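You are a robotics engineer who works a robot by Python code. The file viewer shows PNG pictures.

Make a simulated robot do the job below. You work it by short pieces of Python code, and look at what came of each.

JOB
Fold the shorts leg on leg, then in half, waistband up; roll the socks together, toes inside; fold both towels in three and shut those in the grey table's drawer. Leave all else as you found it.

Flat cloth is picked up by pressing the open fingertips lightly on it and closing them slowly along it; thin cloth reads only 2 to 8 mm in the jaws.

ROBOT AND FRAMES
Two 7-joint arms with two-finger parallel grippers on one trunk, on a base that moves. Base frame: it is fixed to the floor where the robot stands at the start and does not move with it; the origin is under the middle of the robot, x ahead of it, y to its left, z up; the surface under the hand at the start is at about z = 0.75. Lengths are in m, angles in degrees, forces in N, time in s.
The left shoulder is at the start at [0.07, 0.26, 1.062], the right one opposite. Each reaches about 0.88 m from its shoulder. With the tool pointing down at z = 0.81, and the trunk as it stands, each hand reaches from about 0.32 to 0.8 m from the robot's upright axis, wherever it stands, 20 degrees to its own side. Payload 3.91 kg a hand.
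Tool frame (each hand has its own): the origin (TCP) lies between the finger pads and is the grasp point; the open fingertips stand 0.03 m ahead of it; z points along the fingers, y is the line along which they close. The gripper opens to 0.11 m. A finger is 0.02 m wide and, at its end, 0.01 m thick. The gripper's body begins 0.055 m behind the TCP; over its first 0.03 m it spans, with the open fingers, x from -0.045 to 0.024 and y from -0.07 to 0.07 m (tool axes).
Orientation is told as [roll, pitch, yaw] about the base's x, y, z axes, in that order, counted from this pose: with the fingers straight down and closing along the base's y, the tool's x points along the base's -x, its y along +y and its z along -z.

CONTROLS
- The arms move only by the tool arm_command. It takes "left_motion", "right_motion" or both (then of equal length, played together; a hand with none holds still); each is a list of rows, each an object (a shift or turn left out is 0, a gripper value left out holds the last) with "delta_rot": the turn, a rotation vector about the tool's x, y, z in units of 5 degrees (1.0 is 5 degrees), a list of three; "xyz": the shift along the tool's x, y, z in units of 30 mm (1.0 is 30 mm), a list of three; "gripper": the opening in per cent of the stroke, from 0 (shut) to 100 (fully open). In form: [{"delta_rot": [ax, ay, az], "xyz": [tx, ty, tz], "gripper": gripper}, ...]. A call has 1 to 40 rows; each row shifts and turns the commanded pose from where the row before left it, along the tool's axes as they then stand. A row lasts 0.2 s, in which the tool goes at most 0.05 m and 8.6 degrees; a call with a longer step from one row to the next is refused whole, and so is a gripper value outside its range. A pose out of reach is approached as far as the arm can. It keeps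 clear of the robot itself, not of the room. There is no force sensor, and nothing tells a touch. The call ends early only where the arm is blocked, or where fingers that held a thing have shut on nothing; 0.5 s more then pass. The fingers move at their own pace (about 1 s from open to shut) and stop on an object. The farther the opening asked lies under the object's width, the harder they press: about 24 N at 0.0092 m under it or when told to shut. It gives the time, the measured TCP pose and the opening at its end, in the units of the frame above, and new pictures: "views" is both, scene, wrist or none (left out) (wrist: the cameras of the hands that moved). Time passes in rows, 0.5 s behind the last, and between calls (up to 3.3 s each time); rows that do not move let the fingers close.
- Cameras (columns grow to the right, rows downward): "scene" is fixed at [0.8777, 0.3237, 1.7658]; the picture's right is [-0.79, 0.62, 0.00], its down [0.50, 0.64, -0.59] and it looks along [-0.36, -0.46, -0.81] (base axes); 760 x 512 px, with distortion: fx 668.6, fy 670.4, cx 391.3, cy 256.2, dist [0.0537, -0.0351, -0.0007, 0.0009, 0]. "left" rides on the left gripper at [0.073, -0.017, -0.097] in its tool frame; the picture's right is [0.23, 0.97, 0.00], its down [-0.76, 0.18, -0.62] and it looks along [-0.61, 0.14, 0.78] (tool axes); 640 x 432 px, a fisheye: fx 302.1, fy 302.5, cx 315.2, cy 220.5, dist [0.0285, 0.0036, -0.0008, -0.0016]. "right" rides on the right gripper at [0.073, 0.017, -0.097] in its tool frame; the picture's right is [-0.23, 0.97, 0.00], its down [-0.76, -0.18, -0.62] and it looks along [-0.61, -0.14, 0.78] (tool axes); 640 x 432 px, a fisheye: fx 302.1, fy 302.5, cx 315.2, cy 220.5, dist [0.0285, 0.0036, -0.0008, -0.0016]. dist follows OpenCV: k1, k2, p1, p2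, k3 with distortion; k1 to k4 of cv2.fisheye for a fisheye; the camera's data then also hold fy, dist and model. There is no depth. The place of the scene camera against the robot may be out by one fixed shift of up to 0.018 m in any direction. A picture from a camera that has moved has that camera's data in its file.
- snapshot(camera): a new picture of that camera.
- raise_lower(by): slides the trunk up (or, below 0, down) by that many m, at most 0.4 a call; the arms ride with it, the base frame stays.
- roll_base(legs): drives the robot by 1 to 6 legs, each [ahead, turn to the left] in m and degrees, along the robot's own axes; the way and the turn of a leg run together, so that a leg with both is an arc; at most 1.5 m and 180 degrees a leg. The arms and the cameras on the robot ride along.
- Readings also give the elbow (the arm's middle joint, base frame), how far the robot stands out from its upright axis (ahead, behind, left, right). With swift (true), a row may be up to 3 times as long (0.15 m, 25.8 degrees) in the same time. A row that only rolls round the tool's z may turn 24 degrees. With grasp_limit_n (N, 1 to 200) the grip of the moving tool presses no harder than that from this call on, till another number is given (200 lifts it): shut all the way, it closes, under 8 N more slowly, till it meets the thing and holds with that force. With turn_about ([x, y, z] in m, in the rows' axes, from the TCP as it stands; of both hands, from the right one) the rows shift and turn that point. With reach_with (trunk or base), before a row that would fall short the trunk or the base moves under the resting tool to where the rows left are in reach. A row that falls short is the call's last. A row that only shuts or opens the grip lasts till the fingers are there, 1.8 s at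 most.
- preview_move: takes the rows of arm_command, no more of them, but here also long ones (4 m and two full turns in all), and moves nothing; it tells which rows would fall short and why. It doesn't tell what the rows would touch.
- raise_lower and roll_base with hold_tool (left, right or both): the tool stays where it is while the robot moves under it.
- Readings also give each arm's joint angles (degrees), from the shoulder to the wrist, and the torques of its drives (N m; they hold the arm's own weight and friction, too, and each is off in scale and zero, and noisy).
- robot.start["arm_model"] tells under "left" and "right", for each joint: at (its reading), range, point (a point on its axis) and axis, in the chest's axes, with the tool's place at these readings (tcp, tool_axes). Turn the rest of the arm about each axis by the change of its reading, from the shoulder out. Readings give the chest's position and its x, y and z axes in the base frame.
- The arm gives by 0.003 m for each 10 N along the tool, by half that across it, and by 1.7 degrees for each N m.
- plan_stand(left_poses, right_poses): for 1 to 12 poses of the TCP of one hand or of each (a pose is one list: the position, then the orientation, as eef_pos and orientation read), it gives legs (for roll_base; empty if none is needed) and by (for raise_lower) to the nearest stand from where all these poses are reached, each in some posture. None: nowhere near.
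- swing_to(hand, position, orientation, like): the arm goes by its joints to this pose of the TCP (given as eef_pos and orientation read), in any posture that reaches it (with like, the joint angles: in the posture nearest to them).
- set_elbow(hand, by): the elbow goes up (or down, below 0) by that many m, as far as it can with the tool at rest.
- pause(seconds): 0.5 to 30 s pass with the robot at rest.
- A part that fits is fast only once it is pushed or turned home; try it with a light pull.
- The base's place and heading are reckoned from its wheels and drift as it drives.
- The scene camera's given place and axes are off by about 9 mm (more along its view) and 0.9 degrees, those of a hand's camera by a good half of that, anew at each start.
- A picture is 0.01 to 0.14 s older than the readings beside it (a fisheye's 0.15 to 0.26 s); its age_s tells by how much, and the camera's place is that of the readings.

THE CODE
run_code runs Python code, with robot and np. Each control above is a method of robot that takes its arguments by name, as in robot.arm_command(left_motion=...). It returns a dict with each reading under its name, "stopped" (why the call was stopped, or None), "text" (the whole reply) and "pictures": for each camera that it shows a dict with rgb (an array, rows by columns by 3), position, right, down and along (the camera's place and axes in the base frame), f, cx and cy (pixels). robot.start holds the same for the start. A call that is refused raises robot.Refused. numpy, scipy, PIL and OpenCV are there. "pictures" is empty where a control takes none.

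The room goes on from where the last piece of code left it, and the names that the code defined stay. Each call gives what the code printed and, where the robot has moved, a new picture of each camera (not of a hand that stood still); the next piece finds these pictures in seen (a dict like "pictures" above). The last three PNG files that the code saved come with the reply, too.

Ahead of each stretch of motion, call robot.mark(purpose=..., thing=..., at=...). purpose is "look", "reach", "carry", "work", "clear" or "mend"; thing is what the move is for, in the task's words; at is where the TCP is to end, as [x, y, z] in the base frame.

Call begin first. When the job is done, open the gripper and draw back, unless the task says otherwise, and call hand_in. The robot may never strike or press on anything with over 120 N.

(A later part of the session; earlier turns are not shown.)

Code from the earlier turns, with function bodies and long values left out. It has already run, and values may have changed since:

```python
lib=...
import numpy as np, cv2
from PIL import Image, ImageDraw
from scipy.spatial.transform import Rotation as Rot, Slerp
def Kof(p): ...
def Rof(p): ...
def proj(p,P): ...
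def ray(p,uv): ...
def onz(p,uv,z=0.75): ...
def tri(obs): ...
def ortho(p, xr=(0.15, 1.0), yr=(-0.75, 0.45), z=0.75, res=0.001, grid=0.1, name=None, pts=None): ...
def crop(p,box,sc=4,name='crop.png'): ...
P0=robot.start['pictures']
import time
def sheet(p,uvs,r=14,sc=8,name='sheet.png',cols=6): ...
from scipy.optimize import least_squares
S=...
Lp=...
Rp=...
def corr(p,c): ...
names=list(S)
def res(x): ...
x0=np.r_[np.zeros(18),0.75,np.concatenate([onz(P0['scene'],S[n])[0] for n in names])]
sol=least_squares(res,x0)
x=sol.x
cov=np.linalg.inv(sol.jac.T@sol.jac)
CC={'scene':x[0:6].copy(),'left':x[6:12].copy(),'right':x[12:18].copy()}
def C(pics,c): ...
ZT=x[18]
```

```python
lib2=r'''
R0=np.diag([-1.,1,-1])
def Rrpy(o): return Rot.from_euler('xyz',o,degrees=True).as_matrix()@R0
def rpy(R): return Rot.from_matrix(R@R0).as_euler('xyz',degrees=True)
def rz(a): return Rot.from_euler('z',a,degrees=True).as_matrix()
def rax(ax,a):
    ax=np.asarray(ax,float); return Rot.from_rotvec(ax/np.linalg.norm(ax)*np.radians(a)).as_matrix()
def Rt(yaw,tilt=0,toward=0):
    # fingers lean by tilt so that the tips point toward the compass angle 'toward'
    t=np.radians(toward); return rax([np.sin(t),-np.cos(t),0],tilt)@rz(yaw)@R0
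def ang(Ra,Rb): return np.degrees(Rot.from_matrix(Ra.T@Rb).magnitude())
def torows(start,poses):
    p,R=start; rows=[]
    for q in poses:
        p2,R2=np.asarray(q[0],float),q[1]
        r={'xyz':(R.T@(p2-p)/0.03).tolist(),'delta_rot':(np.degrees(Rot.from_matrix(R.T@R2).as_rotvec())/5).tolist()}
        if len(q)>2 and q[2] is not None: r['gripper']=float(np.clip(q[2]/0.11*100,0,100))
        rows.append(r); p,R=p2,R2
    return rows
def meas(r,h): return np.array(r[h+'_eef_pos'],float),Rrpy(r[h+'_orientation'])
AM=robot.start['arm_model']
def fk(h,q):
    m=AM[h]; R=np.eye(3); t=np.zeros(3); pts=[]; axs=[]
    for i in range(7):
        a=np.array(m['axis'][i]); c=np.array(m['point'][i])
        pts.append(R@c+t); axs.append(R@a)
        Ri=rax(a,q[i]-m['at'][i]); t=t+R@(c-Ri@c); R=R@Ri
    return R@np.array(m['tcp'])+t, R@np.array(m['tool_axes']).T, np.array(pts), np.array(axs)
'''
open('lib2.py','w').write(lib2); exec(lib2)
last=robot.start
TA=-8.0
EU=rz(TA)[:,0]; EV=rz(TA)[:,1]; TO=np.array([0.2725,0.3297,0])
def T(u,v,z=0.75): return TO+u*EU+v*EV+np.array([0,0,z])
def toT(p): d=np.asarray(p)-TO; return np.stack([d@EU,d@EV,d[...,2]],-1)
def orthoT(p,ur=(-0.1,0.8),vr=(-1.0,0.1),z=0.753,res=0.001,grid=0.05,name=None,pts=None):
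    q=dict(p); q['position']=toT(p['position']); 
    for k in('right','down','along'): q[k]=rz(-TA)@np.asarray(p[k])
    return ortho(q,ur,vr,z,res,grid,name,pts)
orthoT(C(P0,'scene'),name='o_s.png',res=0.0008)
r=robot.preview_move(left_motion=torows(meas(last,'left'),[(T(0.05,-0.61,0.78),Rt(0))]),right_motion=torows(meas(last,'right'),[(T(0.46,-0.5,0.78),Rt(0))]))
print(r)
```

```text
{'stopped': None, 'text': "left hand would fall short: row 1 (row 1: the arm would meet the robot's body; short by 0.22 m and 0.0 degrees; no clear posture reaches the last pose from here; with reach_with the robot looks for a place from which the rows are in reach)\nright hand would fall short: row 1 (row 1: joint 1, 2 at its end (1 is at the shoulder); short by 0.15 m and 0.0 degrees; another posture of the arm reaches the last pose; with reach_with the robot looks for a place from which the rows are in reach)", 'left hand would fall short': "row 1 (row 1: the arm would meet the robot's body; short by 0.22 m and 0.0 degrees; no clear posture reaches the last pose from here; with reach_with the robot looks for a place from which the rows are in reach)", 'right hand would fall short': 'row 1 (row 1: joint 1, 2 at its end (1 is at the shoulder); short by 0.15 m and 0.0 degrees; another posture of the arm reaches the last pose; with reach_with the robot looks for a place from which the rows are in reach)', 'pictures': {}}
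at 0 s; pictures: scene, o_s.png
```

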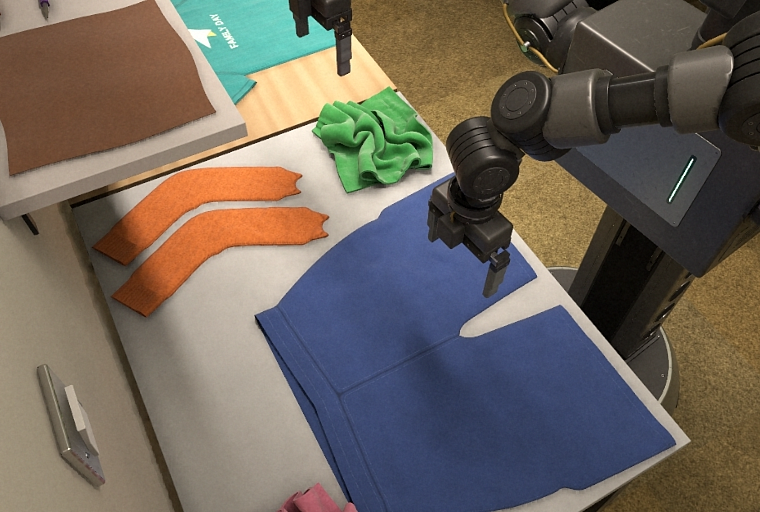

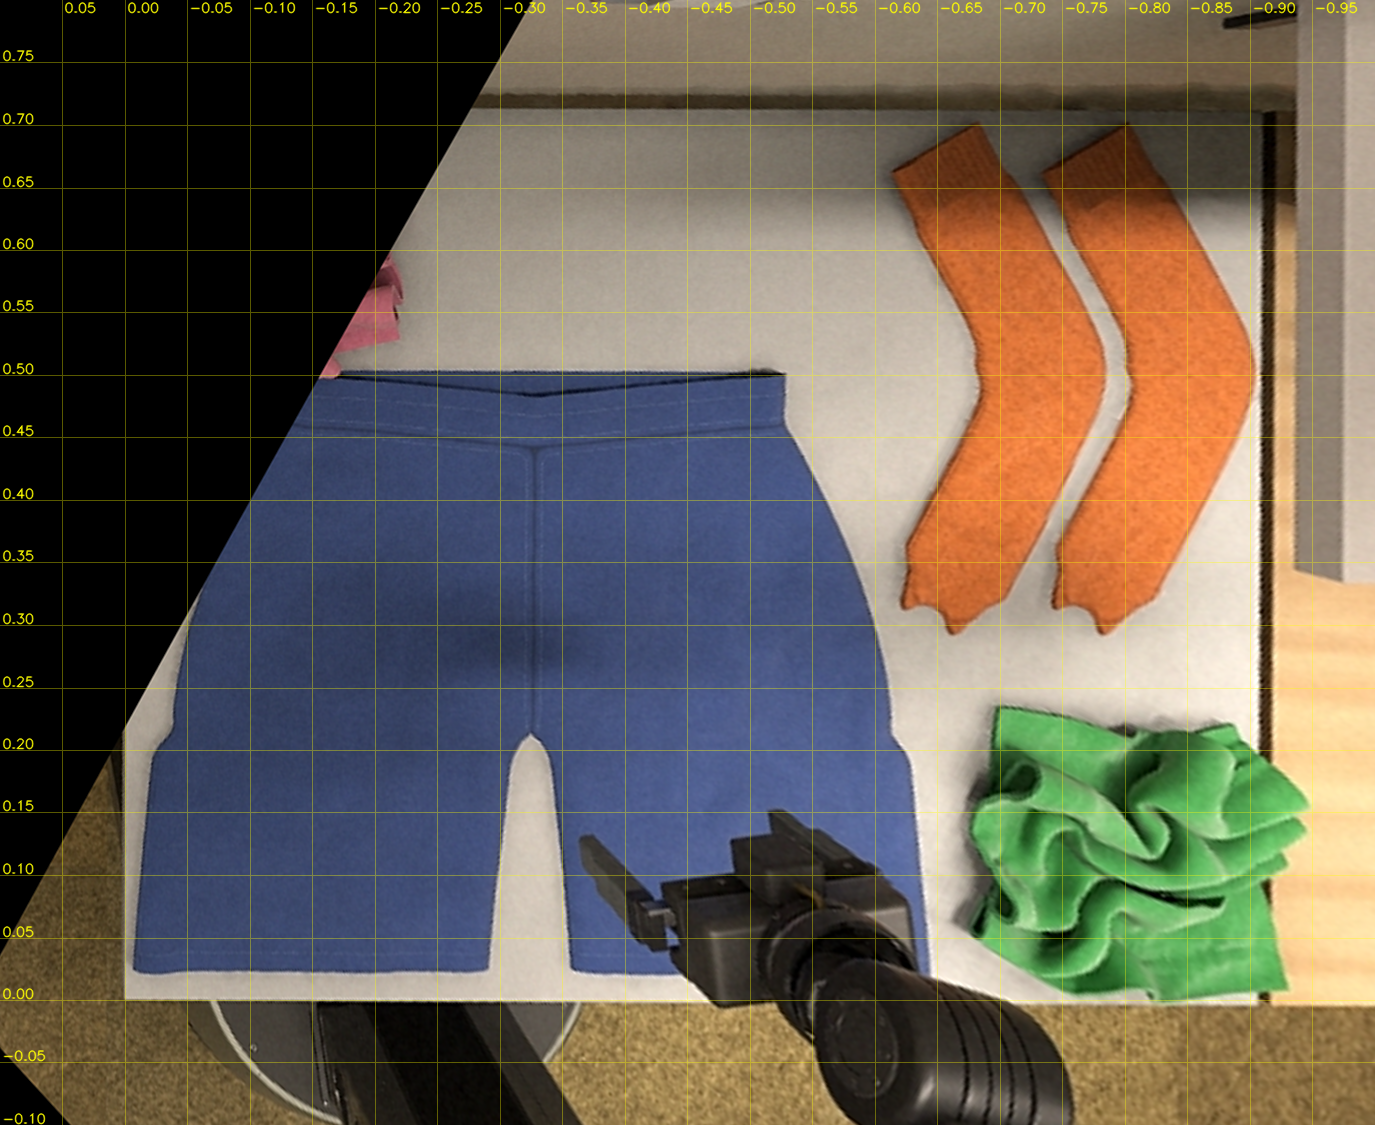

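```python
lib3=r'''
def _rod(a,t):
    K=np.array([[0,-a[2],a[1]],[a[2],0,-a[0]],[-a[1],a[0],0]]); return np.eye(3)+np.sin(t)*K+(1-np.cos(t))*(K@K)
_A={h:(np.array(AM[h]['axis'])/np.linalg.norm(AM[h]['axis'],axis=1)[:,None],np.array(AM[h]['point']),np.array(AM[h]['at']),np.array(AM[h]['range']),np.array(AM[h]['tcp']),np.array(AM[h]['tool_axes']).T) for h in('left','right')}
def fk(h,q):
    A,Pn,at,rg,tcp,ta=_A[h]; R=np.eye(3); t=np.zeros(3); pts=np.zeros((7,3)); axs=np.zeros((7,3))
    for i in range(7):
        pts[i]=R@Pn[i]+t; axs[i]=R@A[i]
        Ri=_rod(A[i],np.radians(q[i]-at[i])); t=t+R@(Pn[i]-Ri@Pn[i]); R=R@Ri
    return R@tcp+t,R@ta,pts,axs
def _rv(M):
    w=np.array([M[2,1]-M[1,2],M[0,2]-M[2,0],M[1,0]-M[0,1]])/2; s=np.linalg.norm(w); c=(np.trace(M)-1)/2
    return w*(np.arctan2(s,c)/s) if s>1e-9 else w
def ik(h,p,R,q0,it=60,center=0.0):
    rg=_A[h][3]; q=np.array(q0,float); mid=rg.mean(1); half=(rg[:,1]-rg[:,0])/2
    for k in range(it):
        pp,RR,pts,axs=fk(h,q); e=np.r_[p-pp,0.3*_rv(R@RR.T)]
        if np.linalg.norm(e)<2e-4 and (center==0 or k>it//2): break
        J=np.vstack([np.cross(axs,pp-pts).T,0.3*axs.T]); free=np.ones(7)
        for _ in range(3):
            Jf=J*free; Ji=Jf.T@np.linalg.inv(Jf@Jf.T+4e-4*np.eye(6)); dq=Ji@e
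            if center and k<it-8: dq=dq+free*((np.eye(7)-Ji@Jf)@(-center*((q-mid)/half)**5))
            dq=np.degrees(dq); m=np.abs(dq).max()
            if m>20: dq*=20/m
            v=((q+dq<rg[:,0])|(q+dq>rg[:,1]))&(free>0)&((q<=rg[:,0]+1e-6)|(q>=rg[:,1]-1e-6))
            if not v.any(): break
            free[v]=0
        q=np.clip(q+dq,rg[:,0],rg[:,1])
    pp,RR,pts,axs=fk(h,q)
    return q,np.linalg.norm(np.r_[p-pp,0.3*_rv(R@RR.T)])
def margin(h,q): rg=_A[h][3]; return np.minimum(q-rg[:,0],rg[:,1]-q)
def tochest(st,p,R):
    # st=(x,y,heading,chest z)
    M=rz(-st[2]); return M@(np.asarray(p)-np.array([st[0],st[1],st[3]])),M@R
def allik(h,p,R,n=60,seed=0):
    rs=np.random.RandomState(seed); rg=_A[h][3]; out=[]
    for i in range(n):
        q,e=ik(h,p,R,rs.uniform(rg[:,0],rg[:,1]))
        if e<1e-3: out.append(q)
    return out
'''
open('lib3.py','w').write(lib3); exec(lib3)
np.set_printoptions(precision=3,suppress=True,linewidth=170)
for h in('left','right'):
    print(h,'zero',fk(h,np.zeros(7))[0],fk(h,np.zeros(7))[1].round(2).tolist()); print(fk(h,np.zeros(7))[2],fk(h,np.zeros(7))[3])
for tgt in([0.45,0.2,-0.28],[0.65,0.1,-0.28],[0.4,-0.1,-0.28],[0.45,0.2,-0.45]):
    sols=allik('left',np.array(tgt),Rt(0),80)
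    sols.sort(key=lambda q:(q[1]>90,fk('left',q)[2][3][2]))
    print(tgt,len(sols))
    for q in sols[::max(1,len(sols)//8)]: print('  ',q.round(0),'elbow',fk('left',q)[2][3].round(2),'marg',margin('left',q).min().round(0))
```

```text
left zero [ 0.07   0.26  -0.878] [[-1.0, -0.0, 0.0], [-0.0, 1.0, -0.0], [-0.0, -0.0, -1.0]]
[[ 0.07   0.188  0.   ]
 [ 0.07   0.26  -0.   ]
 [ 0.07   0.26  -0.114]
 [ 0.101  0.26  -0.378]
 [ 0.07   0.26  -0.611]
 [ 0.07   0.26  -0.688]
 [ 0.07   0.26  -0.743]] [[ 0. -1.  0.]
 [ 1. -0.  0.]
 [-0.  0.  1.]
 [ 0. -1.  0.]
 [ 1.  0.  0.]
 [ 0. -1.  0.]
 [-0.  0.  1.]]
right zero [ 0.07  -0.26  -0.878] [[-1.0, -0.0, -0.0], [-0.0, 1.0, -0.0], [0.0, -0.0, -1.0]]
[[ 0.07  -0.188  0.   ]
 [ 0.07  -0.26   0.   ]
 [ 0.07  -0.26  -0.113]
 [ 0.101 -0.26  -0.378]
 [ 0.07  -0.26  -0.61 ]
 [ 0.07  -0.26  -0.688]
 [ 0.07  -0.26  -0.743]] [[ 0. -1.  0.]
 [-1. -0. -0.]
 [ 0. -0. -1.]
 [ 0. -1.  0.]
 [-1.  0. -0.]
 [-0. -1.  0.]
 [-0. -0. -1.]]
[0.45, 0.2, -0.28] 0
[0.65, 0.1, -0.28] 8
   [  92.   -1. -101.   41.  -84.   10.  132.] elbow [0.45 0.22 0.01] marg 0.0
   [  92.   -1. -101.   41.  -84.   10.  132.] elbow [0.45 0.22 0.01] marg 0.0
   [  92.   -1. -102.   41.  -83.   10.  133.] elbow [0.45 0.22 0.01] marg 1.0
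   [  94.   -1. -107.   44.  -80.   15.  136.] elbow [0.45 0.22 0.01] marg 4.0
   [  94.   -1. -109.   45.  -79.   16.  137.] elbow [0.45 0.22 0.02] marg 5.0
   [  96.   -1. -114.   47.  -76.   21.  140.] elbow [0.45 0.22 0.03] marg 8.0
   [ 102.   -3. -131.   56.  -60.   32.  153.] elbow [0.44 0.22 0.06] marg 16.0
   [ 105.   -4. -140.   60.  -49.   37.  161.] elbow [0.44 0.21 0.07] marg 7.0
[0.4, -0.1, -0.28] 9
   [  92.  -15.  -96.   90.  -84.    2. -165.] elbow [0.43 0.13 0.01] marg 0.0
   [  93.  -15.  -97.   90.  -82.    3. -164.] elbow [0.43 0.13 0.02] marg 2.0
   [  95.  -15.  -99.   91.  -80.    4. -164.] elbow [0.43 0.13 0.02] marg 4.0
   [  97.  -16. -101.   92.  -77.    6. -163.] elbow [0.42 0.13 0.04] marg 7.0
   [  98.  -16. -102.   92.  -76.    7. -162.] elbow [0.42 0.13 0.04] marg 7.0
   [  98.  -16. -102.   92.  -76.    7. -162.] elbow [0.42 0.13 0.04] marg 7.0
   [ 100.  -16. -105.   92.  -72.    8. -161.] elbow [0.42 0.13 0.05] marg 7.0
   [ 113.  -21. -121.   96.  -49.   17. -153.] elbow [0.39 0.1  0.12] marg 2.0
   [ 117.  -23. -126.   97.  -41.   20. -150.] elbow [0.38 0.09 0.14] marg 0.0
[0.45, 0.2, -0.45] 8
   [ 63.  30. -86. 100. -84. -25. 158.] elbow [ 0.38  0.42 -0.15] marg 0.0
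   [ 64.  30. -88. 100. -83. -24. 159.] elbow [ 0.38  0.42 -0.15] marg 1.0
   [ 66.  30. -91. 100. -81. -23. 159.] elbow [ 0.38  0.42 -0.14] marg 3.0
   [ 66.  30. -92. 101. -80. -23. 159.] elbow [ 0.39  0.42 -0.14] marg 4.0
   [  73.   29. -103.  102.  -72.  -19.  162.] elbow [ 0.4   0.42 -0.11] marg 10.0
   [  77.   28. -110.  102.  -67.  -17.  163.] elbow [ 0.41  0.41 -0.09] marg 9.0
   [  80.   26. -116.  103.  -62.  -15.  165.] elbow [ 0.41  0.4  -0.07] marg 7.0
   [  92.   18. -138.  105.  -43.   -9.  172.] elbow [ 0.44  0.36 -0.01] marg 0.0
at 0 s; pictures: none, as the robot has not moved
```

```python
Sc=C(P0,'scene'); Lc=C(P0,'left'); Rc=C(P0,'right')
print('cam',toT(Sc['position']),'robot',toT(np.array([0,0,0.])))
# wall foot in left picture
for uv in[(490,236),(510,241),(529,248),(560,213),(600,160),(635,118)]: print(uv,toT(onz(Lc,uv,0.0))[0])
def onu(p,uv,u):
    r=ray(p,uv)[0]; o=p['position']; t=(u-toT(o)[0])/(r@EU); return toT(o+t*r)
for uw in(0.715,0.725,0.735,0.745):
    print(uw,'shelf bottom wall',onu(Sc,(4,220),uw),'bracket',onu(Sc,(35,235),uw),'switch',onu(Sc,(37,367),uw),onu(Sc,(61,455),uw),onu(Sc,(98,488),uw))
for z in(1.1,1.15,1.2,1.25): print(z,toT(onz(Sc,(247,136),z))[0])
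for z in(0.1,0.2,0.25,0.3): print('base',z,[np.hypot(*onz(Sc,uv,z)[0,:2]).round(3) for uv in[(550,268),(574,268),(664,330),(671,365),(662,404)]])
crop(P0['scene'],(0,120,260,512),3,'a.png'); crop(P0['scene'],(480,0,760,460),3,'b.png');
```

```text
cam [0.602 0.088 1.755] robot [-0.224 -0.364  0.   ]
(490, 236) [0.726 0.866 0.   ]
(510, 241) [0.706 1.026 0.   ]
(529, 248) [0.698 1.215 0.   ]
(560, 213) [0.414 1.215 0.   ]
(600, 160) [0.035 1.207 0.   ]
(635, 118) [-0.288  1.265  0.   ]
0.715 shelf bottom wall [ 0.715 -0.432  1.248] bracket [ 0.715 -0.511  1.133] switch [ 0.715 -0.239  1.283] [ 0.715 -0.16   1.287] [ 0.715 -0.16   1.209]
0.725 shelf bottom wall [ 0.725 -0.478  1.203] bracket [ 0.725 -0.564  1.078] switch [ 0.725 -0.268  1.241] [ 0.725 -0.182  1.245] [ 0.725 -0.182  1.161]
0.735 shelf bottom wall [ 0.735 -0.524  1.158] bracket [ 0.735 -0.618  1.023] switch [ 0.735 -0.297  1.199] [ 0.735 -0.204  1.204] [ 0.735 -0.204  1.113]
0.745 shelf bottom wall [ 0.745 -0.57   1.113] bracket [ 0.745 -0.671  0.967] switch [ 0.745 -0.326  1.157] [ 0.745 -0.226  1.162] [ 0.745 -0.227  1.064]
1.1 [ 0.435 -0.58   1.1  ]
1.15 [ 0.448 -0.529  1.15 ]
1.2 [ 0.46  -0.478  1.2  ]
1.25 [ 0.473 -0.427  1.25 ]
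base 0.1 [np.float64(0.34), np.float64(0.352), np.float64(0.334), np.float64(0.301), np.float64(0.264)]
base 0.2 [np.float64(0.272), np.float64(0.277), np.float64(0.269), np.float64(0.253), np.float64(0.242)]
base 0.25 [np.float64(0.239), np.float64(0.24), np.float64(0.239), np.float64(0.233), np.float64(0.237)]
base 0.3 [np.float64(0.207), np.float64(0.204), np.float64(0.211), np.float64(0.217), np.float64(0.236)]
at 0 s; pictures: a.png, b.png
```

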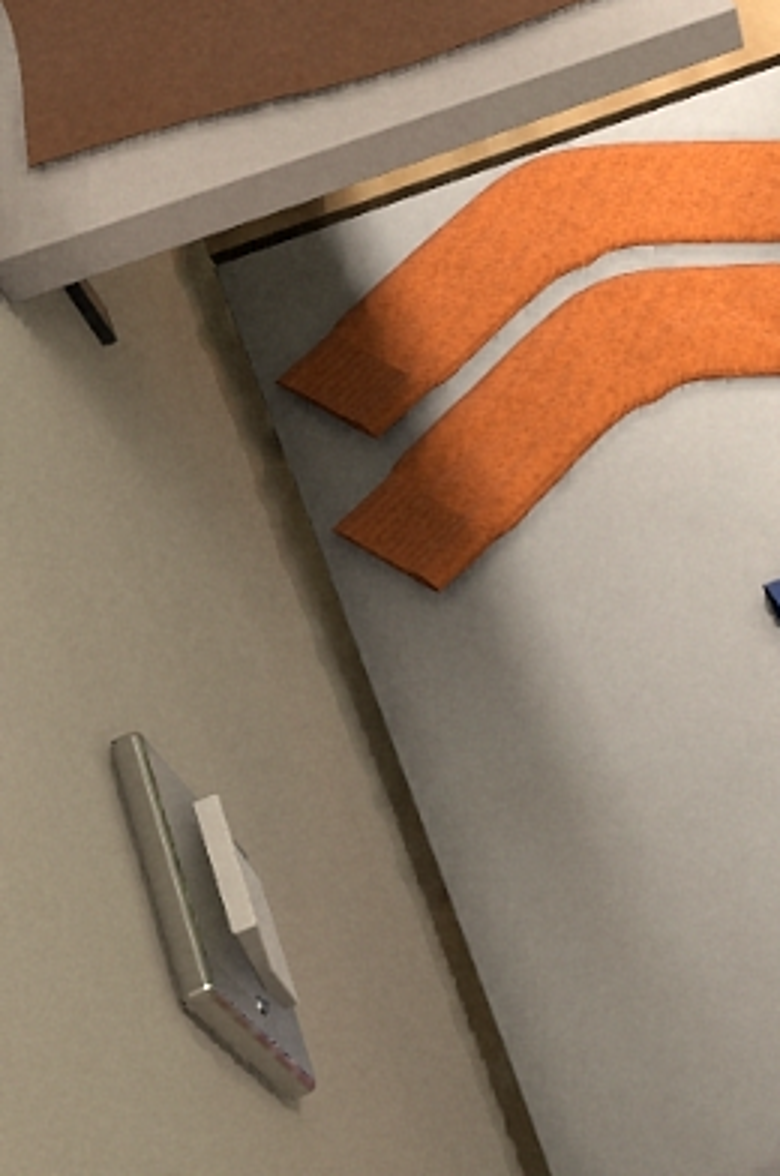

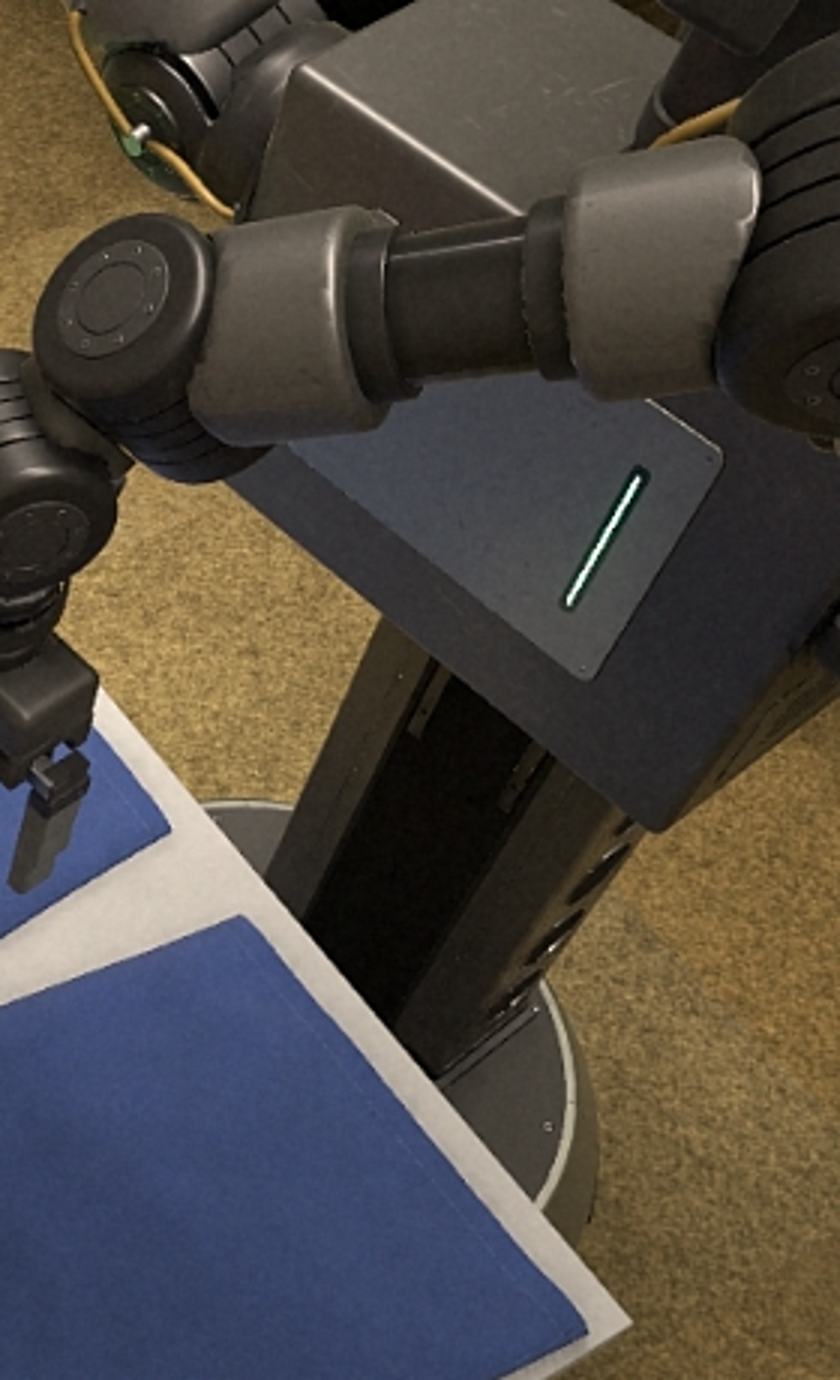

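```python
lib4=r'''
def RT(yaw,tilt=0,toward=0): return Rt(yaw+TA,tilt,toward+TA)
def standT(u,v,hd,zc=1.062): p=T(u,v); return (p[0],p[1],hd+TA,zc)
def spheres(h,q):
    p,R,pts,ax=fk(h,q); S=[]
    for t in np.linspace(0.25,1,5): S.append((*(pts[1]+t*(pts[3]-pts[1])),0.058))
    for t in np.linspace(0.25,1,4): S.append((*(pts[3]+t*(pts[4]-pts[3])),0.05))
    S.append((*pts[5],0.05)); S.append((*pts[6],0.04))
    for y in(-0.04,0.04): S.append((*(p+R@[-0.01,y,-0.085]),0.04))
    S.append((*(p+R@[0.07,0,-0.1]),0.035)); S.append((*(p+R@[0,0,-0.01]),0.03))
    return np.array(S)
def boxd(S,lo,hi):
    d=np.maximum(np.maximum(np.array(lo)-S[:,:3],S[:,:3]-np.array(hi)),0); return (np.linalg.norm(d,axis=1)-S[:,3]).min()
def bodyd(S): return min(boxd(S[1:],(-0.15,-0.16,-0.2),(0.15,0.16,0.1)),boxd(S[1:],(-0.15,-0.09,-0.9),(0.07,0.09,0)))
def armd(A,B): return (np.linalg.norm(A[:,None,:3]-B[None,:,:3],axis=2)-A[:,None,3]-B[None,:,3]).min()
def roomd(st,S):
    W=S.copy(); W[:,:3]=toT(S[:,:3]@rz(st[2]).T+np.array([st[0],st[1],st[3]]))
    return min(boxd(W,(0.445,-2,1.15),(0.8,-0.47,1.3)),boxd(W,(0.72,-2,0),(0.9,2,2)),boxd(W[:11],(0,-2,0.6),(0.8,0,0.78)))
SEED={'left':[[95,5,-110,60,-70,20,0],[110,10,-130,90,-50,30,0],[60,20,-60,70,-60,-50,0],[40,5,0,70,0,-90,0]]}
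SEED['right']=[[a[0],a[1],-a[2],a[3],a[4],a[5],0] for a in SEED['left']]
def bestik(h,st,p,R,seeds=None):
    pc,Rc_=tochest(st,p,R); out=[]
    for s in (seeds or SEED[h][:2]):
        s=np.array(s,float)
        if seeds is None:
            R1=fk(h,s)[1]; M=R1.T@Rc_; a=np.degrees(np.arctan2(M[1,0]-M[0,1],M[0,0]+M[1,1]))
            s[6]=np.clip(a*(-1 if h=='left' else 1),-170,170)
        q,e=ik(h,pc,Rc_,s,it=30,center=0.3)
        if e<1.5e-3: out.append(q)
    return out
'''
open('lib4.py','w').write(lib4); exec(lib4)
print(fk('right',np.array(SEED['right'][0]))[:2],fk('left',np.array(SEED['left'][0]))[:2])
print(bestik('right',standT(-0.22,-0.68,12),T(0.475,-0.505,0.78),RT(180,25,0)))
print(bestik('left',standT(-0.22,-0.68,12),T(0.05,-0.62,0.78),RT(180,0,0)))
```

```text
(array([ 0.531, -0.69 ,  0.156]), array([[ 0.849, -0.462, -0.256],
       [ 0.16 ,  0.686, -0.71 ],
       [ 0.504,  0.561,  0.656]])) (array([ 0.624,  0.083, -0.29 ]), array([[ 0.841,  0.539, -0.038],
       [ 0.53 , -0.837, -0.132],
       [-0.103,  0.091, -0.991]]))
[]
[array([ 105.695,  -12.054, -108.309,  131.789,  -63.763,   -2.276,   38.81 ]), array([ 105.733,  -12.066, -108.343,  131.789,  -63.705,   -2.276,   38.81 ])]
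at 0 s; pictures: none, as the robot has not moved
```

```python
SEED['right']=[list(a) for a in SEED['left']]
def bestik(h,st,p,R,seeds=None,center=0.3):
    pc,Rc_=tochest(st,p,R); out=[]
    for s in (seeds or SEED[h][:1]):
        s=np.array(s,float)
        if seeds is None:
            R1=fk(h,s)[1]; M=R1.T@Rc_; a=np.degrees(np.arctan2(M[1,0]-M[0,1],M[0,0]+M[1,1]))
            s[6]=np.clip(a*(-1 if h=='left' else 1),-170,170)
        q,e=ik(h,pc,Rc_,s,it=30,center=center)
        if e<1.5e-3: out.append(q)
    return out
def tcp(tip,R): return np.asarray(tip)-0.03*R[:,2]
def evalh(h,st,opts):
    out=[]
    for lab,tip,R in opts:
        for q in bestik(h,st,tcp(tip,R),R):
            S=spheres(h,q); sc=min(margin(h,q).min()/300,bodyd(S),roomd(st,S),(q[3]-15)/300)
            out.append((sc,lab,q,S))
    return out
def evalp(st,ol,orr):
    Ls=evalh('left',st,ol); 
    if not Ls: return None
    Rs=evalh('right',st,orr)
    if not Rs: return None
    return max(((min(a[0],b[0],armd(a[3],b[3])),armd(a[3],b[3]),a[1],b[1],a[2].round(0),b[2].round(0)) for a in Ls for b in Rs),key=lambda t:t[0])
import itertools
t0=time.time()
hem0=[(t,T(0.05,-0.62),RT(180,t,0)) for t in(-25,0)]
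wai0=[(t,T(0.475,-0.505),RT(180,t,0)) for t in(15,30)]
out=[]
for u,v,hd,zc in itertools.product((-0.2,-0.24,-0.28),(-0.55,-0.62,-0.69),(0,10,20,30),(1.06,1.14)):
    r=evalp(standT(u,v,hd,zc),hem0,wai0)
    if r: out.append((r[0],(u,v,hd,zc),r[1:]))
out.sort(key=lambda t:-t[0])
for o in out[:12]: print(round(o[0],3),o[1],o[2])
print(time.time()-t0)
```

```text
0.038 (-0.2, -0.62, 10, 1.06) (np.float64(0.0496669157424021), -25, 30, array([  98.,  -12., -106.,  111.,  -61.,   24.,   24.]), array([  91.,   -7., -105.,   60.,  -71.,  -21.,  -13.]))
0.038 (-0.2, -0.69, 20, 1.06) (np.float64(0.04326880329875347), -25, 15, array([ 100.,  -11., -108.,  111.,  -62.,   26.,   13.]), array([  93.,   -9., -112.,   39.,  -73.,    6.,  -19.]))
0.035 (-0.2, -0.62, 10, 1.14) (np.float64(0.04422785077510106), -25, 30, array([  86.,  -12., -111.,  104.,  -65.,   15.,   16.]), array([ 78.,  -7., -94.,  52., -67., -35., -27.]))
0.035 (-0.2, -0.69, 20, 1.14) (np.float64(0.061540193989257815), -25, 30, array([  88.,  -13., -113.,  104.,  -66.,   18.,    6.]), array([ 79.,  -4., -97.,  50., -69., -33., -19.]))
0.035 (-0.24, -0.69, 20, 1.06) (np.float64(0.040472728873474174), -25, 30, array([ 101.,  -13., -110.,  103.,  -63.,   31.,    5.]), array([  89.,   -5., -101.,   45.,  -71.,  -22.,  -21.]))
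0.027 (-0.24, -0.69, 20, 1.14) (np.float64(0.06500121735905914), 0, 30, array([  92.,  -15., -113.,  117.,  -68.,   -9.,   19.]), array([ 77.,  -6., -91.,  36., -63., -34., -35.]))
0.027 (-0.2, -0.55, 0, 1.06) (np.float64(0.027036945419971793), -25, 30, array([  96.,  -12., -104.,  109.,  -60.,   22.,   32.]), array([  89.,   -9., -101.,   59.,  -69.,  -23.,  -23.]))
0.024 (-0.24, -0.62, 10, 1.06) (np.float64(0.023791488603370083), -25, 30, array([  99.,  -11., -108.,  104.,  -62.,   28.,   16.]), array([ 88.,  -9., -98.,  45., -69., -23., -29.]))
0.02 (-0.2, -0.55, 0, 1.14) (np.float64(0.020180838119577854), -25, 30, array([  84.,  -12., -109.,  102.,  -64.,   14.,   24.]), array([ 76.,  -9., -91.,  51., -64., -37., -38.]))
0.019 (-0.28, -0.69, 20, 1.06) (np.float64(0.027754816457556432), 0, 30, array([ 105.,  -13., -108.,  115.,  -64.,    5.,   17.]), array([ 86., -12., -96.,  21., -66., -20., -40.]))
0.017 (-0.24, -0.62, 10, 1.14) (np.float64(0.036027975540759406), 0, 30, array([  91.,  -18., -113.,  115.,  -68.,   -8.,   31.]), array([ 76., -10., -89.,  36., -61., -35., -43.]))
0.014 (-0.2, -0.69, 10, 1.14) (np.float64(0.01734080735979371), -25, 30, array([  87.,   -2., -112.,  114.,  -64.,   12.,   15.]), array([ 71., -19., -71.,  28., -55., -51., -57.]))
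1.1793761253356934
at 0 s; pictures: none, as the robot has not moved
```

```python
def RT2(yaw,fwd,side):
    # fwd: tips toward +u ; side: tips toward -v (wrist leading to the left)
    return rz(TA)@rax([-1,0,0],side)@rax([0,-1,0],fwd)@rz(yaw)@R0
print(rz(-TA)@RT2(180,20,30)[:,2])
def scan(hem,wai,us,vs,hds,zs,n=8):
    out=[]
    for u,v,hd,zc in itertools.product(us,vs,hds,zs):
        r=evalp(standT(u,v,hd,zc),hem,wai)
        if r: out.append((r[0],(u,v,hd,zc),r[1:]))
    out.sort(key=lambda t:-t[0])
    for o in out[:n]: print(round(o[0],3),o[1],round(o[2][0],3),*o[2][1:])
for side in(-20,0,20,35):
    print('END side',side)
    scan([(t,T(0.05,-0.02,0.77),RT2(180,t,side)) for t in(-25,0,25)],[(t,T(0.475,-0.14,0.77),RT2(180,t,side)) for t in(0,15,30)],(-0.21,),(-0.62,-0.55,-0.48),(35,45,55,65,75),(1.06,),4)
for f in(0.25,0.5,0.75):
    th=np.pi*f; print('MID',f)
    scan([(t,T(0.05,-0.326-0.3*np.cos(th),0.75+0.24*np.sin(th)),RT2(180,t,0)) for t in(-25,0,25)],[(t,T(0.475,-0.326-0.185*np.cos(th),0.75+0.15*np.sin(th)),RT2(180,t,0)) for t in(0,15,30)],(-0.21,),(-0.62,),(10,20,30,40,50,60,70),(1.06,1.16),14)
```

```text
[ 0.342 -0.47  -0.814]
END side -20
0.075 (-0.21, -0.62, 55, 1.06) 0.306 25 15 [  92.   26. -100.   99.  -60.  -24.  -82.] [  91.   18. -101.   43.  -62.   -3.   -6.]
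0.059 (-0.21, -0.55, 45, 1.06) 0.306 25 15 [  99.   33. -109.  120.  -66.  -32.  -55.] [  91.   13. -101.   48.  -61.   -4.   -6.]
0.057 (-0.21, -0.62, 65, 1.06) 0.252 25 30 [ 91.  13. -99.  86. -58. -20. -90.] [  92.   36. -103.   71.  -66.  -28.   14.]
0.053 (-0.21, -0.55, 55, 1.06) 0.252 25 30 [  96.   21. -105.  110.  -63.  -28.  -65.] [  92.   30. -104.   76.  -66.  -28.   14.]
END side 0
0.033 (-0.21, -0.48, 55, 1.06) 0.247 0 15 [ 105.    4. -114.   91.  -67.   15.  -59.] [ 100.   26. -117.   64.  -74.    3.    4.]
0.03 (-0.21, -0.55, 65, 1.06) 0.279 0 0 [ 102.  -10. -118.   60.  -69.   25.  -83.] [  98.   26. -127.   36.  -75.   31.  -12.]
0.03 (-0.21, -0.48, 45, 1.06) 0.149 -25 15 [ 108.   -5. -133.   76.  -75.   40.  -65.] [  96.    5. -117.   38.  -75.    9.  -10.]
0.029 (-0.21, -0.48, 65, 1.06) 0.279 0 0 [ 104.  -10. -114.   76.  -67.   20.  -68.] [ 103.   42. -119.   65.  -75.   17.   -3.]
END side 20
0.0 (-0.21, -0.48, 65, 1.06) 0.164 0 30 [ 101.  -10. -120.   60.  -64.   45.  -81.] [ 102.   23. -135.   68.  -84.    1.   10.]
0.0 (-0.21, -0.55, 65, 1.06) 0.151 0 30 [ 101.  -16. -142.   43.  -51.   66.  -83.] [  94.    9. -139.   33.  -84.   12.   -7.]
0.0 (-0.21, -0.55, 75, 1.06) 0.254 25 15 [  92.   -7. -106.   52.  -55.   35.  -91.] [  99.   27. -142.   41.  -84.   24.   -9.]
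0.0 (-0.21, -0.48, 55, 1.06) 0.159 0 30 [ 101.    8. -114.   78.  -64.   34.  -72.] [  97.    5. -134.   45.  -84.    6.   -3.]
END side 35
MID 0.25
0.04 (-0.21, -0.62, 20, 1.16) 0.08 -25 30 [ 110.   -8. -104.  114.  -60.   36.   14.] [  94.   -1. -109.   64.  -72.  -18.   -5.]
0.036 (-0.21, -0.62, 20, 1.06) 0.062 -25 30 [123.  -5. -98. 113. -59.  50.  16.] [ 108.   -2. -115.   68.  -73.   -4.   -0.]
0.022 (-0.21, -0.62, 10, 1.16) 0.044 -25 30 [ 108.    2. -103.  123.  -60.   31.   24.] [ 88. -16. -96.  39. -71. -24. -27.]
0.018 (-0.21, -0.62, 10, 1.06) 0.029 -25 30 [120.   6. -96. 123. -59.  46.  26.] [ 103.  -17. -108.   44.  -74.   -4.  -17.]
0.014 (-0.21, -0.62, 30, 1.16) 0.097 -25 30 [ 113.  -18. -105.  104.  -61.   40.    4.] [  98.   13. -116.   81.  -72.  -18.    9.]
0.011 (-0.21, -0.62, 30, 1.06) 0.11 0 15 [131. -11. -91. 123. -58.  28.  22.] [ 111.   12. -120.   71.  -72.   13.   -2.]
0.0 (-0.21, -0.62, 40, 1.16) 0.11 0 30 [111. -23. -93. 116. -71.  13.  11.] [ 102.   26. -120.   95.  -74.  -20.   18.]
-0.008 (-0.21, -0.62, 40, 1.06) 0.094 0 15 [133. -18. -90. 116. -57.  30.  12.] [ 115.   28. -122.   86.  -74.    8.    6.]
-0.03 (-0.21, -0.62, 50, 1.06) 0.103 25 15 [140. -22. -84. 129. -57.   1.  21.] [ 120.   43. -124.   98.  -77.    4.   11.]
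MID 0.5
0.031 (-0.21, -0.62, 40, 1.16) 0.128 -25 15 [ 126.   -6. -118.  101.  -67.   51.  -32.] [ 101.    6. -118.   49.  -75.   11.   -6.]
0.028 (-0.21, -0.62, 50, 1.16) 0.138 0 30 [ 124.   -1. -104.  113.  -62.   25.  -24.] [ 106.   22. -122.   81.  -76.  -10.   18.]
0.026 (-0.21, -0.62, 30, 1.16) 0.086 -25 30 [ 124.    7. -117.  113.  -67.   47.  -22.] [  95.  -10. -108.   37.  -76.  -12.  -12.]
0.026 (-0.21, -0.62, 40, 1.06) 0.12 0 30 [ 136.   11. -102.  117.  -65.   39.  -19.] [ 114.    6. -123.   65.  -76.    4.    7.]
0.025 (-0.21, -0.62, 50, 1.06) 0.176 0 15 [ 136.    1. -102.  107.  -63.   40.  -28.] [ 117.   21. -126.   69.  -77.   18.    3.]
0.02 (-0.21, -0.62, 30, 1.06) 0.067 -25 30 [ 139.    6. -119.  108.  -69.   63.  -30.] [ 107.  -12. -118.   38.  -78.    6.  -10.]
0.016 (-0.21, -0.62, 60, 1.06) 0.224 25 15 [129.   5. -90. 120. -59.  12. -24.] [ 123.   38. -128.   84.  -79.   12.    9.]
0.009 (-0.21, -0.62, 20, 1.16) 0.112 -25 30 [ 124.   21. -115.  124.  -68.   44.  -12.] [ 76. -20. -38.  26. -41. -78. -83.]
0.004 (-0.21, -0.62, 60, 1.16) 0.141 0 30 [ 124.  -11. -104.  103.  -62.   28.  -33.] [ 110.   37. -126.   95.  -78.  -13.   25.]
0.0 (-0.21, -0.62, 70, 1.06) 0.189 25 30 [127.  -3. -89. 112. -57.  14. -33.] [ 133.   49. -139.  106.  -84.   -5.   27.]
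-0.022 (-0.21, -0.62, 70, 1.16) 0.145 0 30 [ 126.  -21. -103.   93.  -61.   32.  -42.] [ 115.   53. -130.  105.  -82.  -17.   30.]
MID 0.75
0.028 (-0.21, -0.62, 70, 1.16) 0.308 25 0 [ 99.   6. -98.  87. -58.   3. -76.] [  97.   34. -122.   41.  -76.   25.  -11.]
0.027 (-0.21, -0.62, 60, 1.16) 0.21 0 15 [ 110.   -2. -117.   77.  -68.   26.  -71.] [  94.   17. -115.   37.  -76.    7.   -8.]
0.017 (-0.21, -0.62, 50, 1.06) 0.137 0 30 [ 124.   11. -119.   89.  -69.   33.  -64.] [  99.   -6. -124.   20.  -79.    7.  -13.]
0.016 (-0.21, -0.62, 60, 1.06) 0.194 0 15 [ 122.   -4. -120.   75.  -68.   39.  -73.] [ 106.   15. -126.   39.  -79.   19.   -7.]
0.014 (-0.21, -0.62, 70, 1.06) 0.291 25 0 [111.   5. -99.  86. -59.  15. -72.] [ 110.   31. -135.   42.  -80.   37.  -12.]
-0.014 (-0.21, -0.62, 50, 1.16) 0.072 -25 30 [ 111.  -15. -146.   61.  -75.   55.  -82.] [  88.   -7. -114.   11.  -73.   -6.  -19.]
at 0 s; pictures: none, as the robot has not moved
```

```python
VC=-0.326
def foldtips(f):
    th=np.pi*f
    def one(u,L):
        a=np.cos(th); r=L*(1-0.16*np.sin(th)**2-0.08*np.sin(2*th)**2)
        return T(u,VC-r*a,0.752+r*np.sin(th)+0.012*f)
    return one(0.055,0.27),one(0.472,0.155)
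t0=time.time()
fs=[0,0.15,0.3,0.45,0.6,0.75,0.9,1.0]; hds=list(range(5,80,5))
res_={}
for u,v,zc in itertools.product((-0.19,-0.22),(-0.56,-0.62,-0.68),(1.06,1.14,1.2)):
    M=np.full((len(fs),len(hds)),-0.1)
    for i,f in enumerate(fs):
        a,b=foldtips(f)
        for j,hd in enumerate(hds):
            if abs(hd-(10+55*f))>32: continue
            r=evalp(standT(u,v,hd,zc),[(t,a,RT2(180,t,0)) for t in((-20,-10) if f<0.1 else (-35,-15,0,20))],[(t,b,RT2(180,t,0)) for t in((10,20) if f<0.1 else (0,15,30))])
            if r: M[i,j]=r[0]
    res_[(u,v,zc)]=M
    best=max((min(M[:k+1,j1].min(),M[k:,j2].min()),fs[k],hds[j1],hds[j2]) for k in range(1,7) for j1 in range(len(hds)) for j2 in range(j1,len(hds)))
    print((u,v,zc),'best per f',M.max(1).round(3),[hds[j] for j in M.argmax(1)],'one turn',np.round(best,3))
print(time.time()-t0)
```

```text
(-0.19, -0.56, 1.06) best per f [0.032 0.038 0.04  0.036 0.034 0.03  0.032 0.037] [5, 10, 20, 35, 40, 50, 55, 55] one turn [ 0.003  0.45  15.    50.   ]
(-0.19, -0.56, 1.14) best per f [0.023 0.04  0.039 0.039 0.037 0.044 0.04  0.042] [5, 10, 20, 30, 40, 45, 55, 65] one turn [ 0.    0.45 10.   45.  ]
(-0.19, -0.56, 1.2) best per f [0.019 0.037 0.04  0.038 0.039 0.042 0.045 0.056] [5, 10, 20, 25, 40, 45, 45, 50] one turn [ 0.   0.6 15.  50. ]
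(-0.19, -0.62, 1.06) best per f [0.032 0.037 0.037 0.035 0.031 0.024 0.035 0.028] [15, 15, 30, 30, 50, 60, 55, 70] one turn [ 0.002  0.45  25.    60.   ]
(-0.19, -0.62, 1.14) best per f [0.029 0.038 0.036 0.034 0.033 0.043 0.042 0.044] [15, 20, 25, 35, 50, 55, 65, 70] one turn [ 0.   0.6 25.  60. ]
(-0.19, -0.62, 1.2) best per f [0.029 0.043 0.036 0.036 0.034 0.043 0.043 0.054] [15, 15, 20, 35, 45, 55, 70, 70] one turn [-0.   0.6 25.  60. ]
(-0.19, -0.68, 1.06) best per f [0.037 0.035 0.035 0.031 0.025 0.017 0.017 0.029] [20, 25, 30, 50, 60, 70, 75, 70] one turn [ 0.003  0.45  35.    65.   ]
(-0.19, -0.68, 1.14) best per f [0.04  0.035 0.035 0.031 0.028 0.029 0.034 0.037] [20, 30, 30, 45, 60, 65, 75, 70] one turn [-0.007  0.45  35.    65.   ]
(-0.19, -0.68, 1.2) best per f [0.027 0.041 0.033 0.034 0.032 0.036 0.04  0.012] [20, 25, 30, 45, 55, 70, 75, 75] one turn [-0.1  0.9 75.  75. ]
(-0.22, -0.56, 1.06) best per f [0.02  0.035 0.038 0.036 0.031 0.032 0.027 0.041] [10, 10, 20, 25, 45, 40, 60, 60] one turn [ 0.    0.45 15.   60.  ]
(-0.22, -0.56, 1.14) best per f [0.017 0.038 0.039 0.038 0.034 0.041 0.037 0.044] [10, 10, 20, 35, 45, 50, 60, 50] one turn [ 0.002  0.45  10.    50.   ]
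(-0.22, -0.56, 1.2) best per f [0.013 0.039 0.046 0.04  0.039 0.046 0.048 0.06 ] [10, 10, 15, 35, 45, 50, 50, 55] one turn [ 0.004  0.45  10.    50.   ]
(-0.22, -0.62, 1.06) best per f [0.033 0.036 0.037 0.028 0.024 0.023 0.026 0.025] [15, 15, 25, 35, 55, 50, 70, 70] one turn [ 0.    0.45 25.   65.  ]
(-0.22, -0.62, 1.14) best per f [0.025 0.042 0.037 0.034 0.03  0.038 0.04  0.042] [15, 15, 25, 45, 55, 60, 70, 60] one turn [ 0.    0.45 25.   60.  ]
(-0.22, -0.62, 1.2) best per f [0.013 0.04  0.04  0.037 0.035 0.043 0.048 0.061] [20, 15, 25, 40, 50, 60, 60, 65] one turn [-0.014  0.45  25.    65.   ]
(-0.22, -0.68, 1.06) best per f [0.035 0.034 0.03  0.024 0.021 0.015 0.029 0.023] [20, 25, 45, 55, 45, 55, 70, 70] one turn [ 0.001  0.45  35.    65.   ]
(-0.22, -0.68, 1.14) best per f [0.026 0.037 0.032 0.029 0.025 0.027 0.028 0.009] [25, 25, 35, 50, 60, 70, 70, 70] one turn [-0.1  0.9 75.  75. ]
(-0.22, -0.68, 1.2) best per f [ 0.027  0.046  0.041  0.034  0.032  0.035  0.045 -0.1  ] [25, 25, 30, 50, 60, 75, 70, 5] one turn [-0.1  0.9 75.  75. ]
52.26411509513855
at 0 s; pictures: none, as the robot has not moved
```

```python
ST1=standT(-0.2,-0.585,11,1.125)
a,b=foldtips(0)
RL=RT2(180,-15,0); RR=RT2(180,20,0)
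pL=tcp(a+[0,0,0.13]+0.02*EU,RL); pR=tcp(b+[0,0,0.11]-0.05*EU-0.03*EV,RR)
qL=bestik('left',ST1,pL,RL)[0]; qR=bestik('right',ST1,pR,RR)[0]
print(qL.round(0),qR.round(0),'arm gap',armd(spheres('left',qL),spheres('right',qR)),'body',bodyd(spheres('left',qL)))
print('grasp',bestik('left',ST1,tcp(a,RL),RL)[0].round(0),bestik('right',ST1,tcp(b,RR),RR)[0].round(0))
for v,hs in((-0.364,range(8,97,11)),(-0.585,range(96,10,-10))):
    print([round(min(roomd(standT(-0.2,v,hd,1.125),spheres('right',qR)),roomd(standT(-0.2,v,hd,1.125),spheres('left',qL))),3) for hd in hs])
now=(0,0,0,1.125)
for h,p,R in(('left',pL,RL),('right',pR,RR)):
    pc,Rc_=tochest(ST1,p,R); print(h,pc+[0,0,1.125],rpy(Rc_), 'elbow',fk(h,qL if h=='left' else qR)[2][3])
# straight joint path of the right arm, for the shelf
q0=np.array(last['right_joint angles'])
for t in np.linspace(0,1,9):
    q=q0+(qR-q0)*t; print(round(t,2),(fk('right',q)[0]+[0,0,1.062]).round(2),round(roomd((0,0,0,1.062),spheres('right',q)),3))
```

```text
[ 112.  -13. -101.  114.  -59.   26.   29.] [ 105.    0. -114.   81.  -69.   -1.    2.] arm gap 0.07967946943875698 body 0.02576238918913335
grasp [  90.  -17. -109.  110.  -65.    8.   25.] [  84.   -7. -102.   48.  -70.  -15.  -24.]
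[np.float64(0.106), np.float64(0.1), np.float64(0.136), np.float64(0.197), np.float64(0.205), np.float64(0.221), np.float64(0.225), np.float64(0.241), np.float64(0.267)]
[np.float64(0.267), np.float64(0.228), np.float64(0.199), np.float64(0.197), np.float64(0.181), np.float64(0.12), np.float64(0.096), np.float64(0.091), np.float64(0.082)]
left [ 0.275 -0.065  0.911] [  0. -15. 169.] elbow [0.408 0.143 0.127]
right [ 0.615 -0.044  0.89 ] [  0.  20. 169.] elbow [ 0.438 -0.232  0.088]
0.0 [ 0.41 -0.45  1.07] 0.148
0.12 [ 0.38 -0.54  1.02] 0.176
0.25 [ 0.38 -0.57  0.93] 0.203
0.38 [ 0.42 -0.51  0.83] 0.12
0.5 [ 0.47 -0.41  0.77] 0.048
0.62 [ 0.52 -0.28  0.75] 0.028
0.75 [ 0.55 -0.16  0.75] 0.049
0.88 [ 0.57 -0.08  0.78] 0.087
1.0 [ 0.61 -0.04  0.83] 0.133
at 0 s; pictures: none, as the robot has not moved
```

```python
def show(r):
    global last
    last=r
    print('t',r.get('t'),'stopped',r['stopped'],'| base',r.get('robot x, y, heading'),'chest',r.get('chest position'))
    for h in('left','right'):
        if h+'_eef_pos' in r:
            p,R=meas(r,h); print(' ',h,'tipT',toT(p+0.03*R[:,2]).round(4),'rpy',r[h+'_orientation'],'gap',r[h+'_finger_gap'],'q',r[h+'_joint angles'])
robot.mark(purpose='reach',thing='shorts',at=tcp(b,RR).tolist())
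r=robot.raise_lower(by=0.07); show(r)
r=robot.swing_to(hand='left',position=[0.31,-0.05,0.92],orientation=[0,-15,169],like=qL.tolist()); show(r)
r=robot.swing_to(hand='right',position=[0.61,-0.06,0.925],orientation=[0,20,169],like=qR.tolist()); show(r)
print(r['text'])
```

```text
t 1.5 stopped None | base [0.0012, -0.0015, 0.1] chest [0.0005, -0.0004, 1.1319]
  left tipT [ 0.233 -0.331  1.032] rpy [-0.1, 0.2, 0.0] gap 0.11 q [145.0, -10.7, -131.4, 97.8, -28.6, 46.9, -155.2]
  right tipT [ 0.243 -0.754  1.112] rpy [0.1, 0.1, -0.1] gap 0.11 q [-11.8, 138.8, 21.0, 109.0, -73.3, 45.2, 130.8]
t 5.2 stopped None | base [0.0012, -0.0015, 0.1] chest [0.0001, -0.0004, 1.131]
  left tipT [ 0.083 -0.371  0.891] rpy [-0.1, -15.0, 169.0] gap 0.11 q [115.4, -10.8, -107.1, 111.8, -54.4, 29.1, 24.1]
  right tipT [ 0.242 -0.754  1.112] rpy [0.1, 0.0, -0.1] gap 0.11 q [-11.7, 139.0, 21.0, 108.8, -73.4, 45.4, 130.6]
t 10.9 stopped None | base [0.0012, -0.0015, 0.1] chest [0.0002, 0.0, 1.1327]
  left tipT [ 0.082 -0.37   0.891] rpy [0.0, -15.0, 168.8] gap 0.11 q [115.2, -10.8, -107.3, 111.9, -54.3, 28.9, 24.0]
  right tipT [ 0.399 -0.339  0.897] rpy [-0.1, 19.9, 169.2] gap 0.11 q [111.3, 1.7, -118.1, 86.1, -65.7, 3.2, 4.9]
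t: 10.9
left_eef_pos: [0.3101, -0.0502, 0.9196]
left_orientation: [0.0, -15.0, 168.8]
left_finger_gap: 0.11
left_joint angles: [115.2, -10.8, -107.3, 111.9, -54.3, 28.9, 24.0]
left_joint torques: [15.99, 3.33, 7.69, -3.08, 0.14, 0.25, 0.27]
left_elbow: [0.405, 0.16, 1.28]
right_eef_pos: [0.6103, -0.0601, 0.9249]
right_orientation: [-0.1, 19.9, 169.2]
right_finger_gap: 0.11
right_joint angles: [111.3, 1.7, -118.1, 86.1, -65.7, 3.2, 4.9]
right_joint torques: [21.57, 3.25, 6.78, -2.21, -0.38, -0.45, -0.07]
right_elbow: [0.428, -0.244, 1.257]
trunk travel left (down, up): [-0.642, 0.298]
robot x, y, heading: [0.0012, -0.0015, 0.1]
stands out: [0.66, 0.28, 0.33, 0.33]
chest position: [0.0002, 0.0, 1.1327]
chest axes: [[1.0, 0.0, -0.0002], [0.0, 1.0, 0.0], [0.0002, 0.0, 1.0]]
at 11 s; pictures: scene, right, left
```

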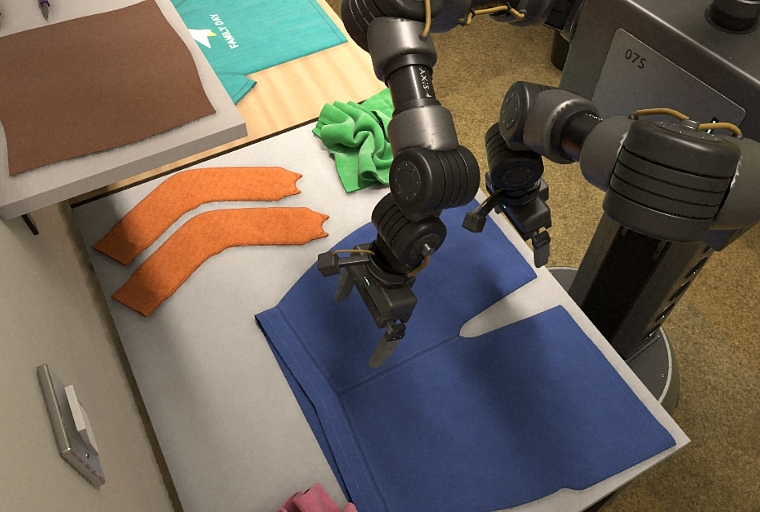

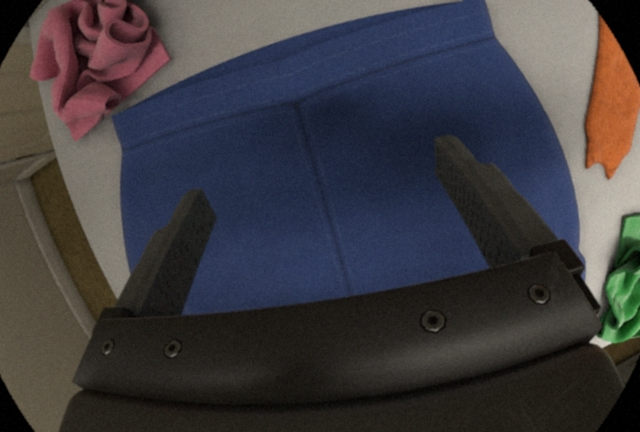

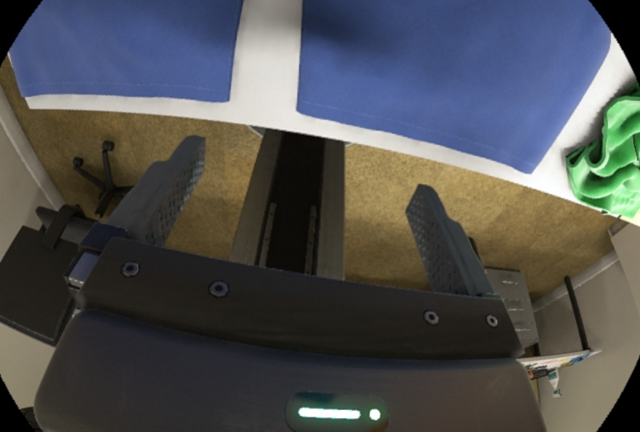

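```python
P1=dict(seen)
S1={'wR':(255,316),'wsR':(278,306),'hiL':(562,304),'hiR':(537,277),'pink':(318,484)}
R1={'T':(297,101),'wsR':(495,37),'tA1':(588,166),'tA2':(609,177),'green':(624,215),'pink':(171,58),'wL':(112,117),'wsL':(122,150)}
L1={'hemL':(22,94),'tabL':(27,108),'hiL':(229,101),'hiR':(297,112),'hemR':(531,172)}
sheet(P1['scene'],S1.values(),name='a.png');sheet(P1['left'],L1.values(),name='b.png');sheet(P1['right'],R1.values(),name='c.png')
```

```text
at 11 s; pictures: a.png, b.png, c.png
```

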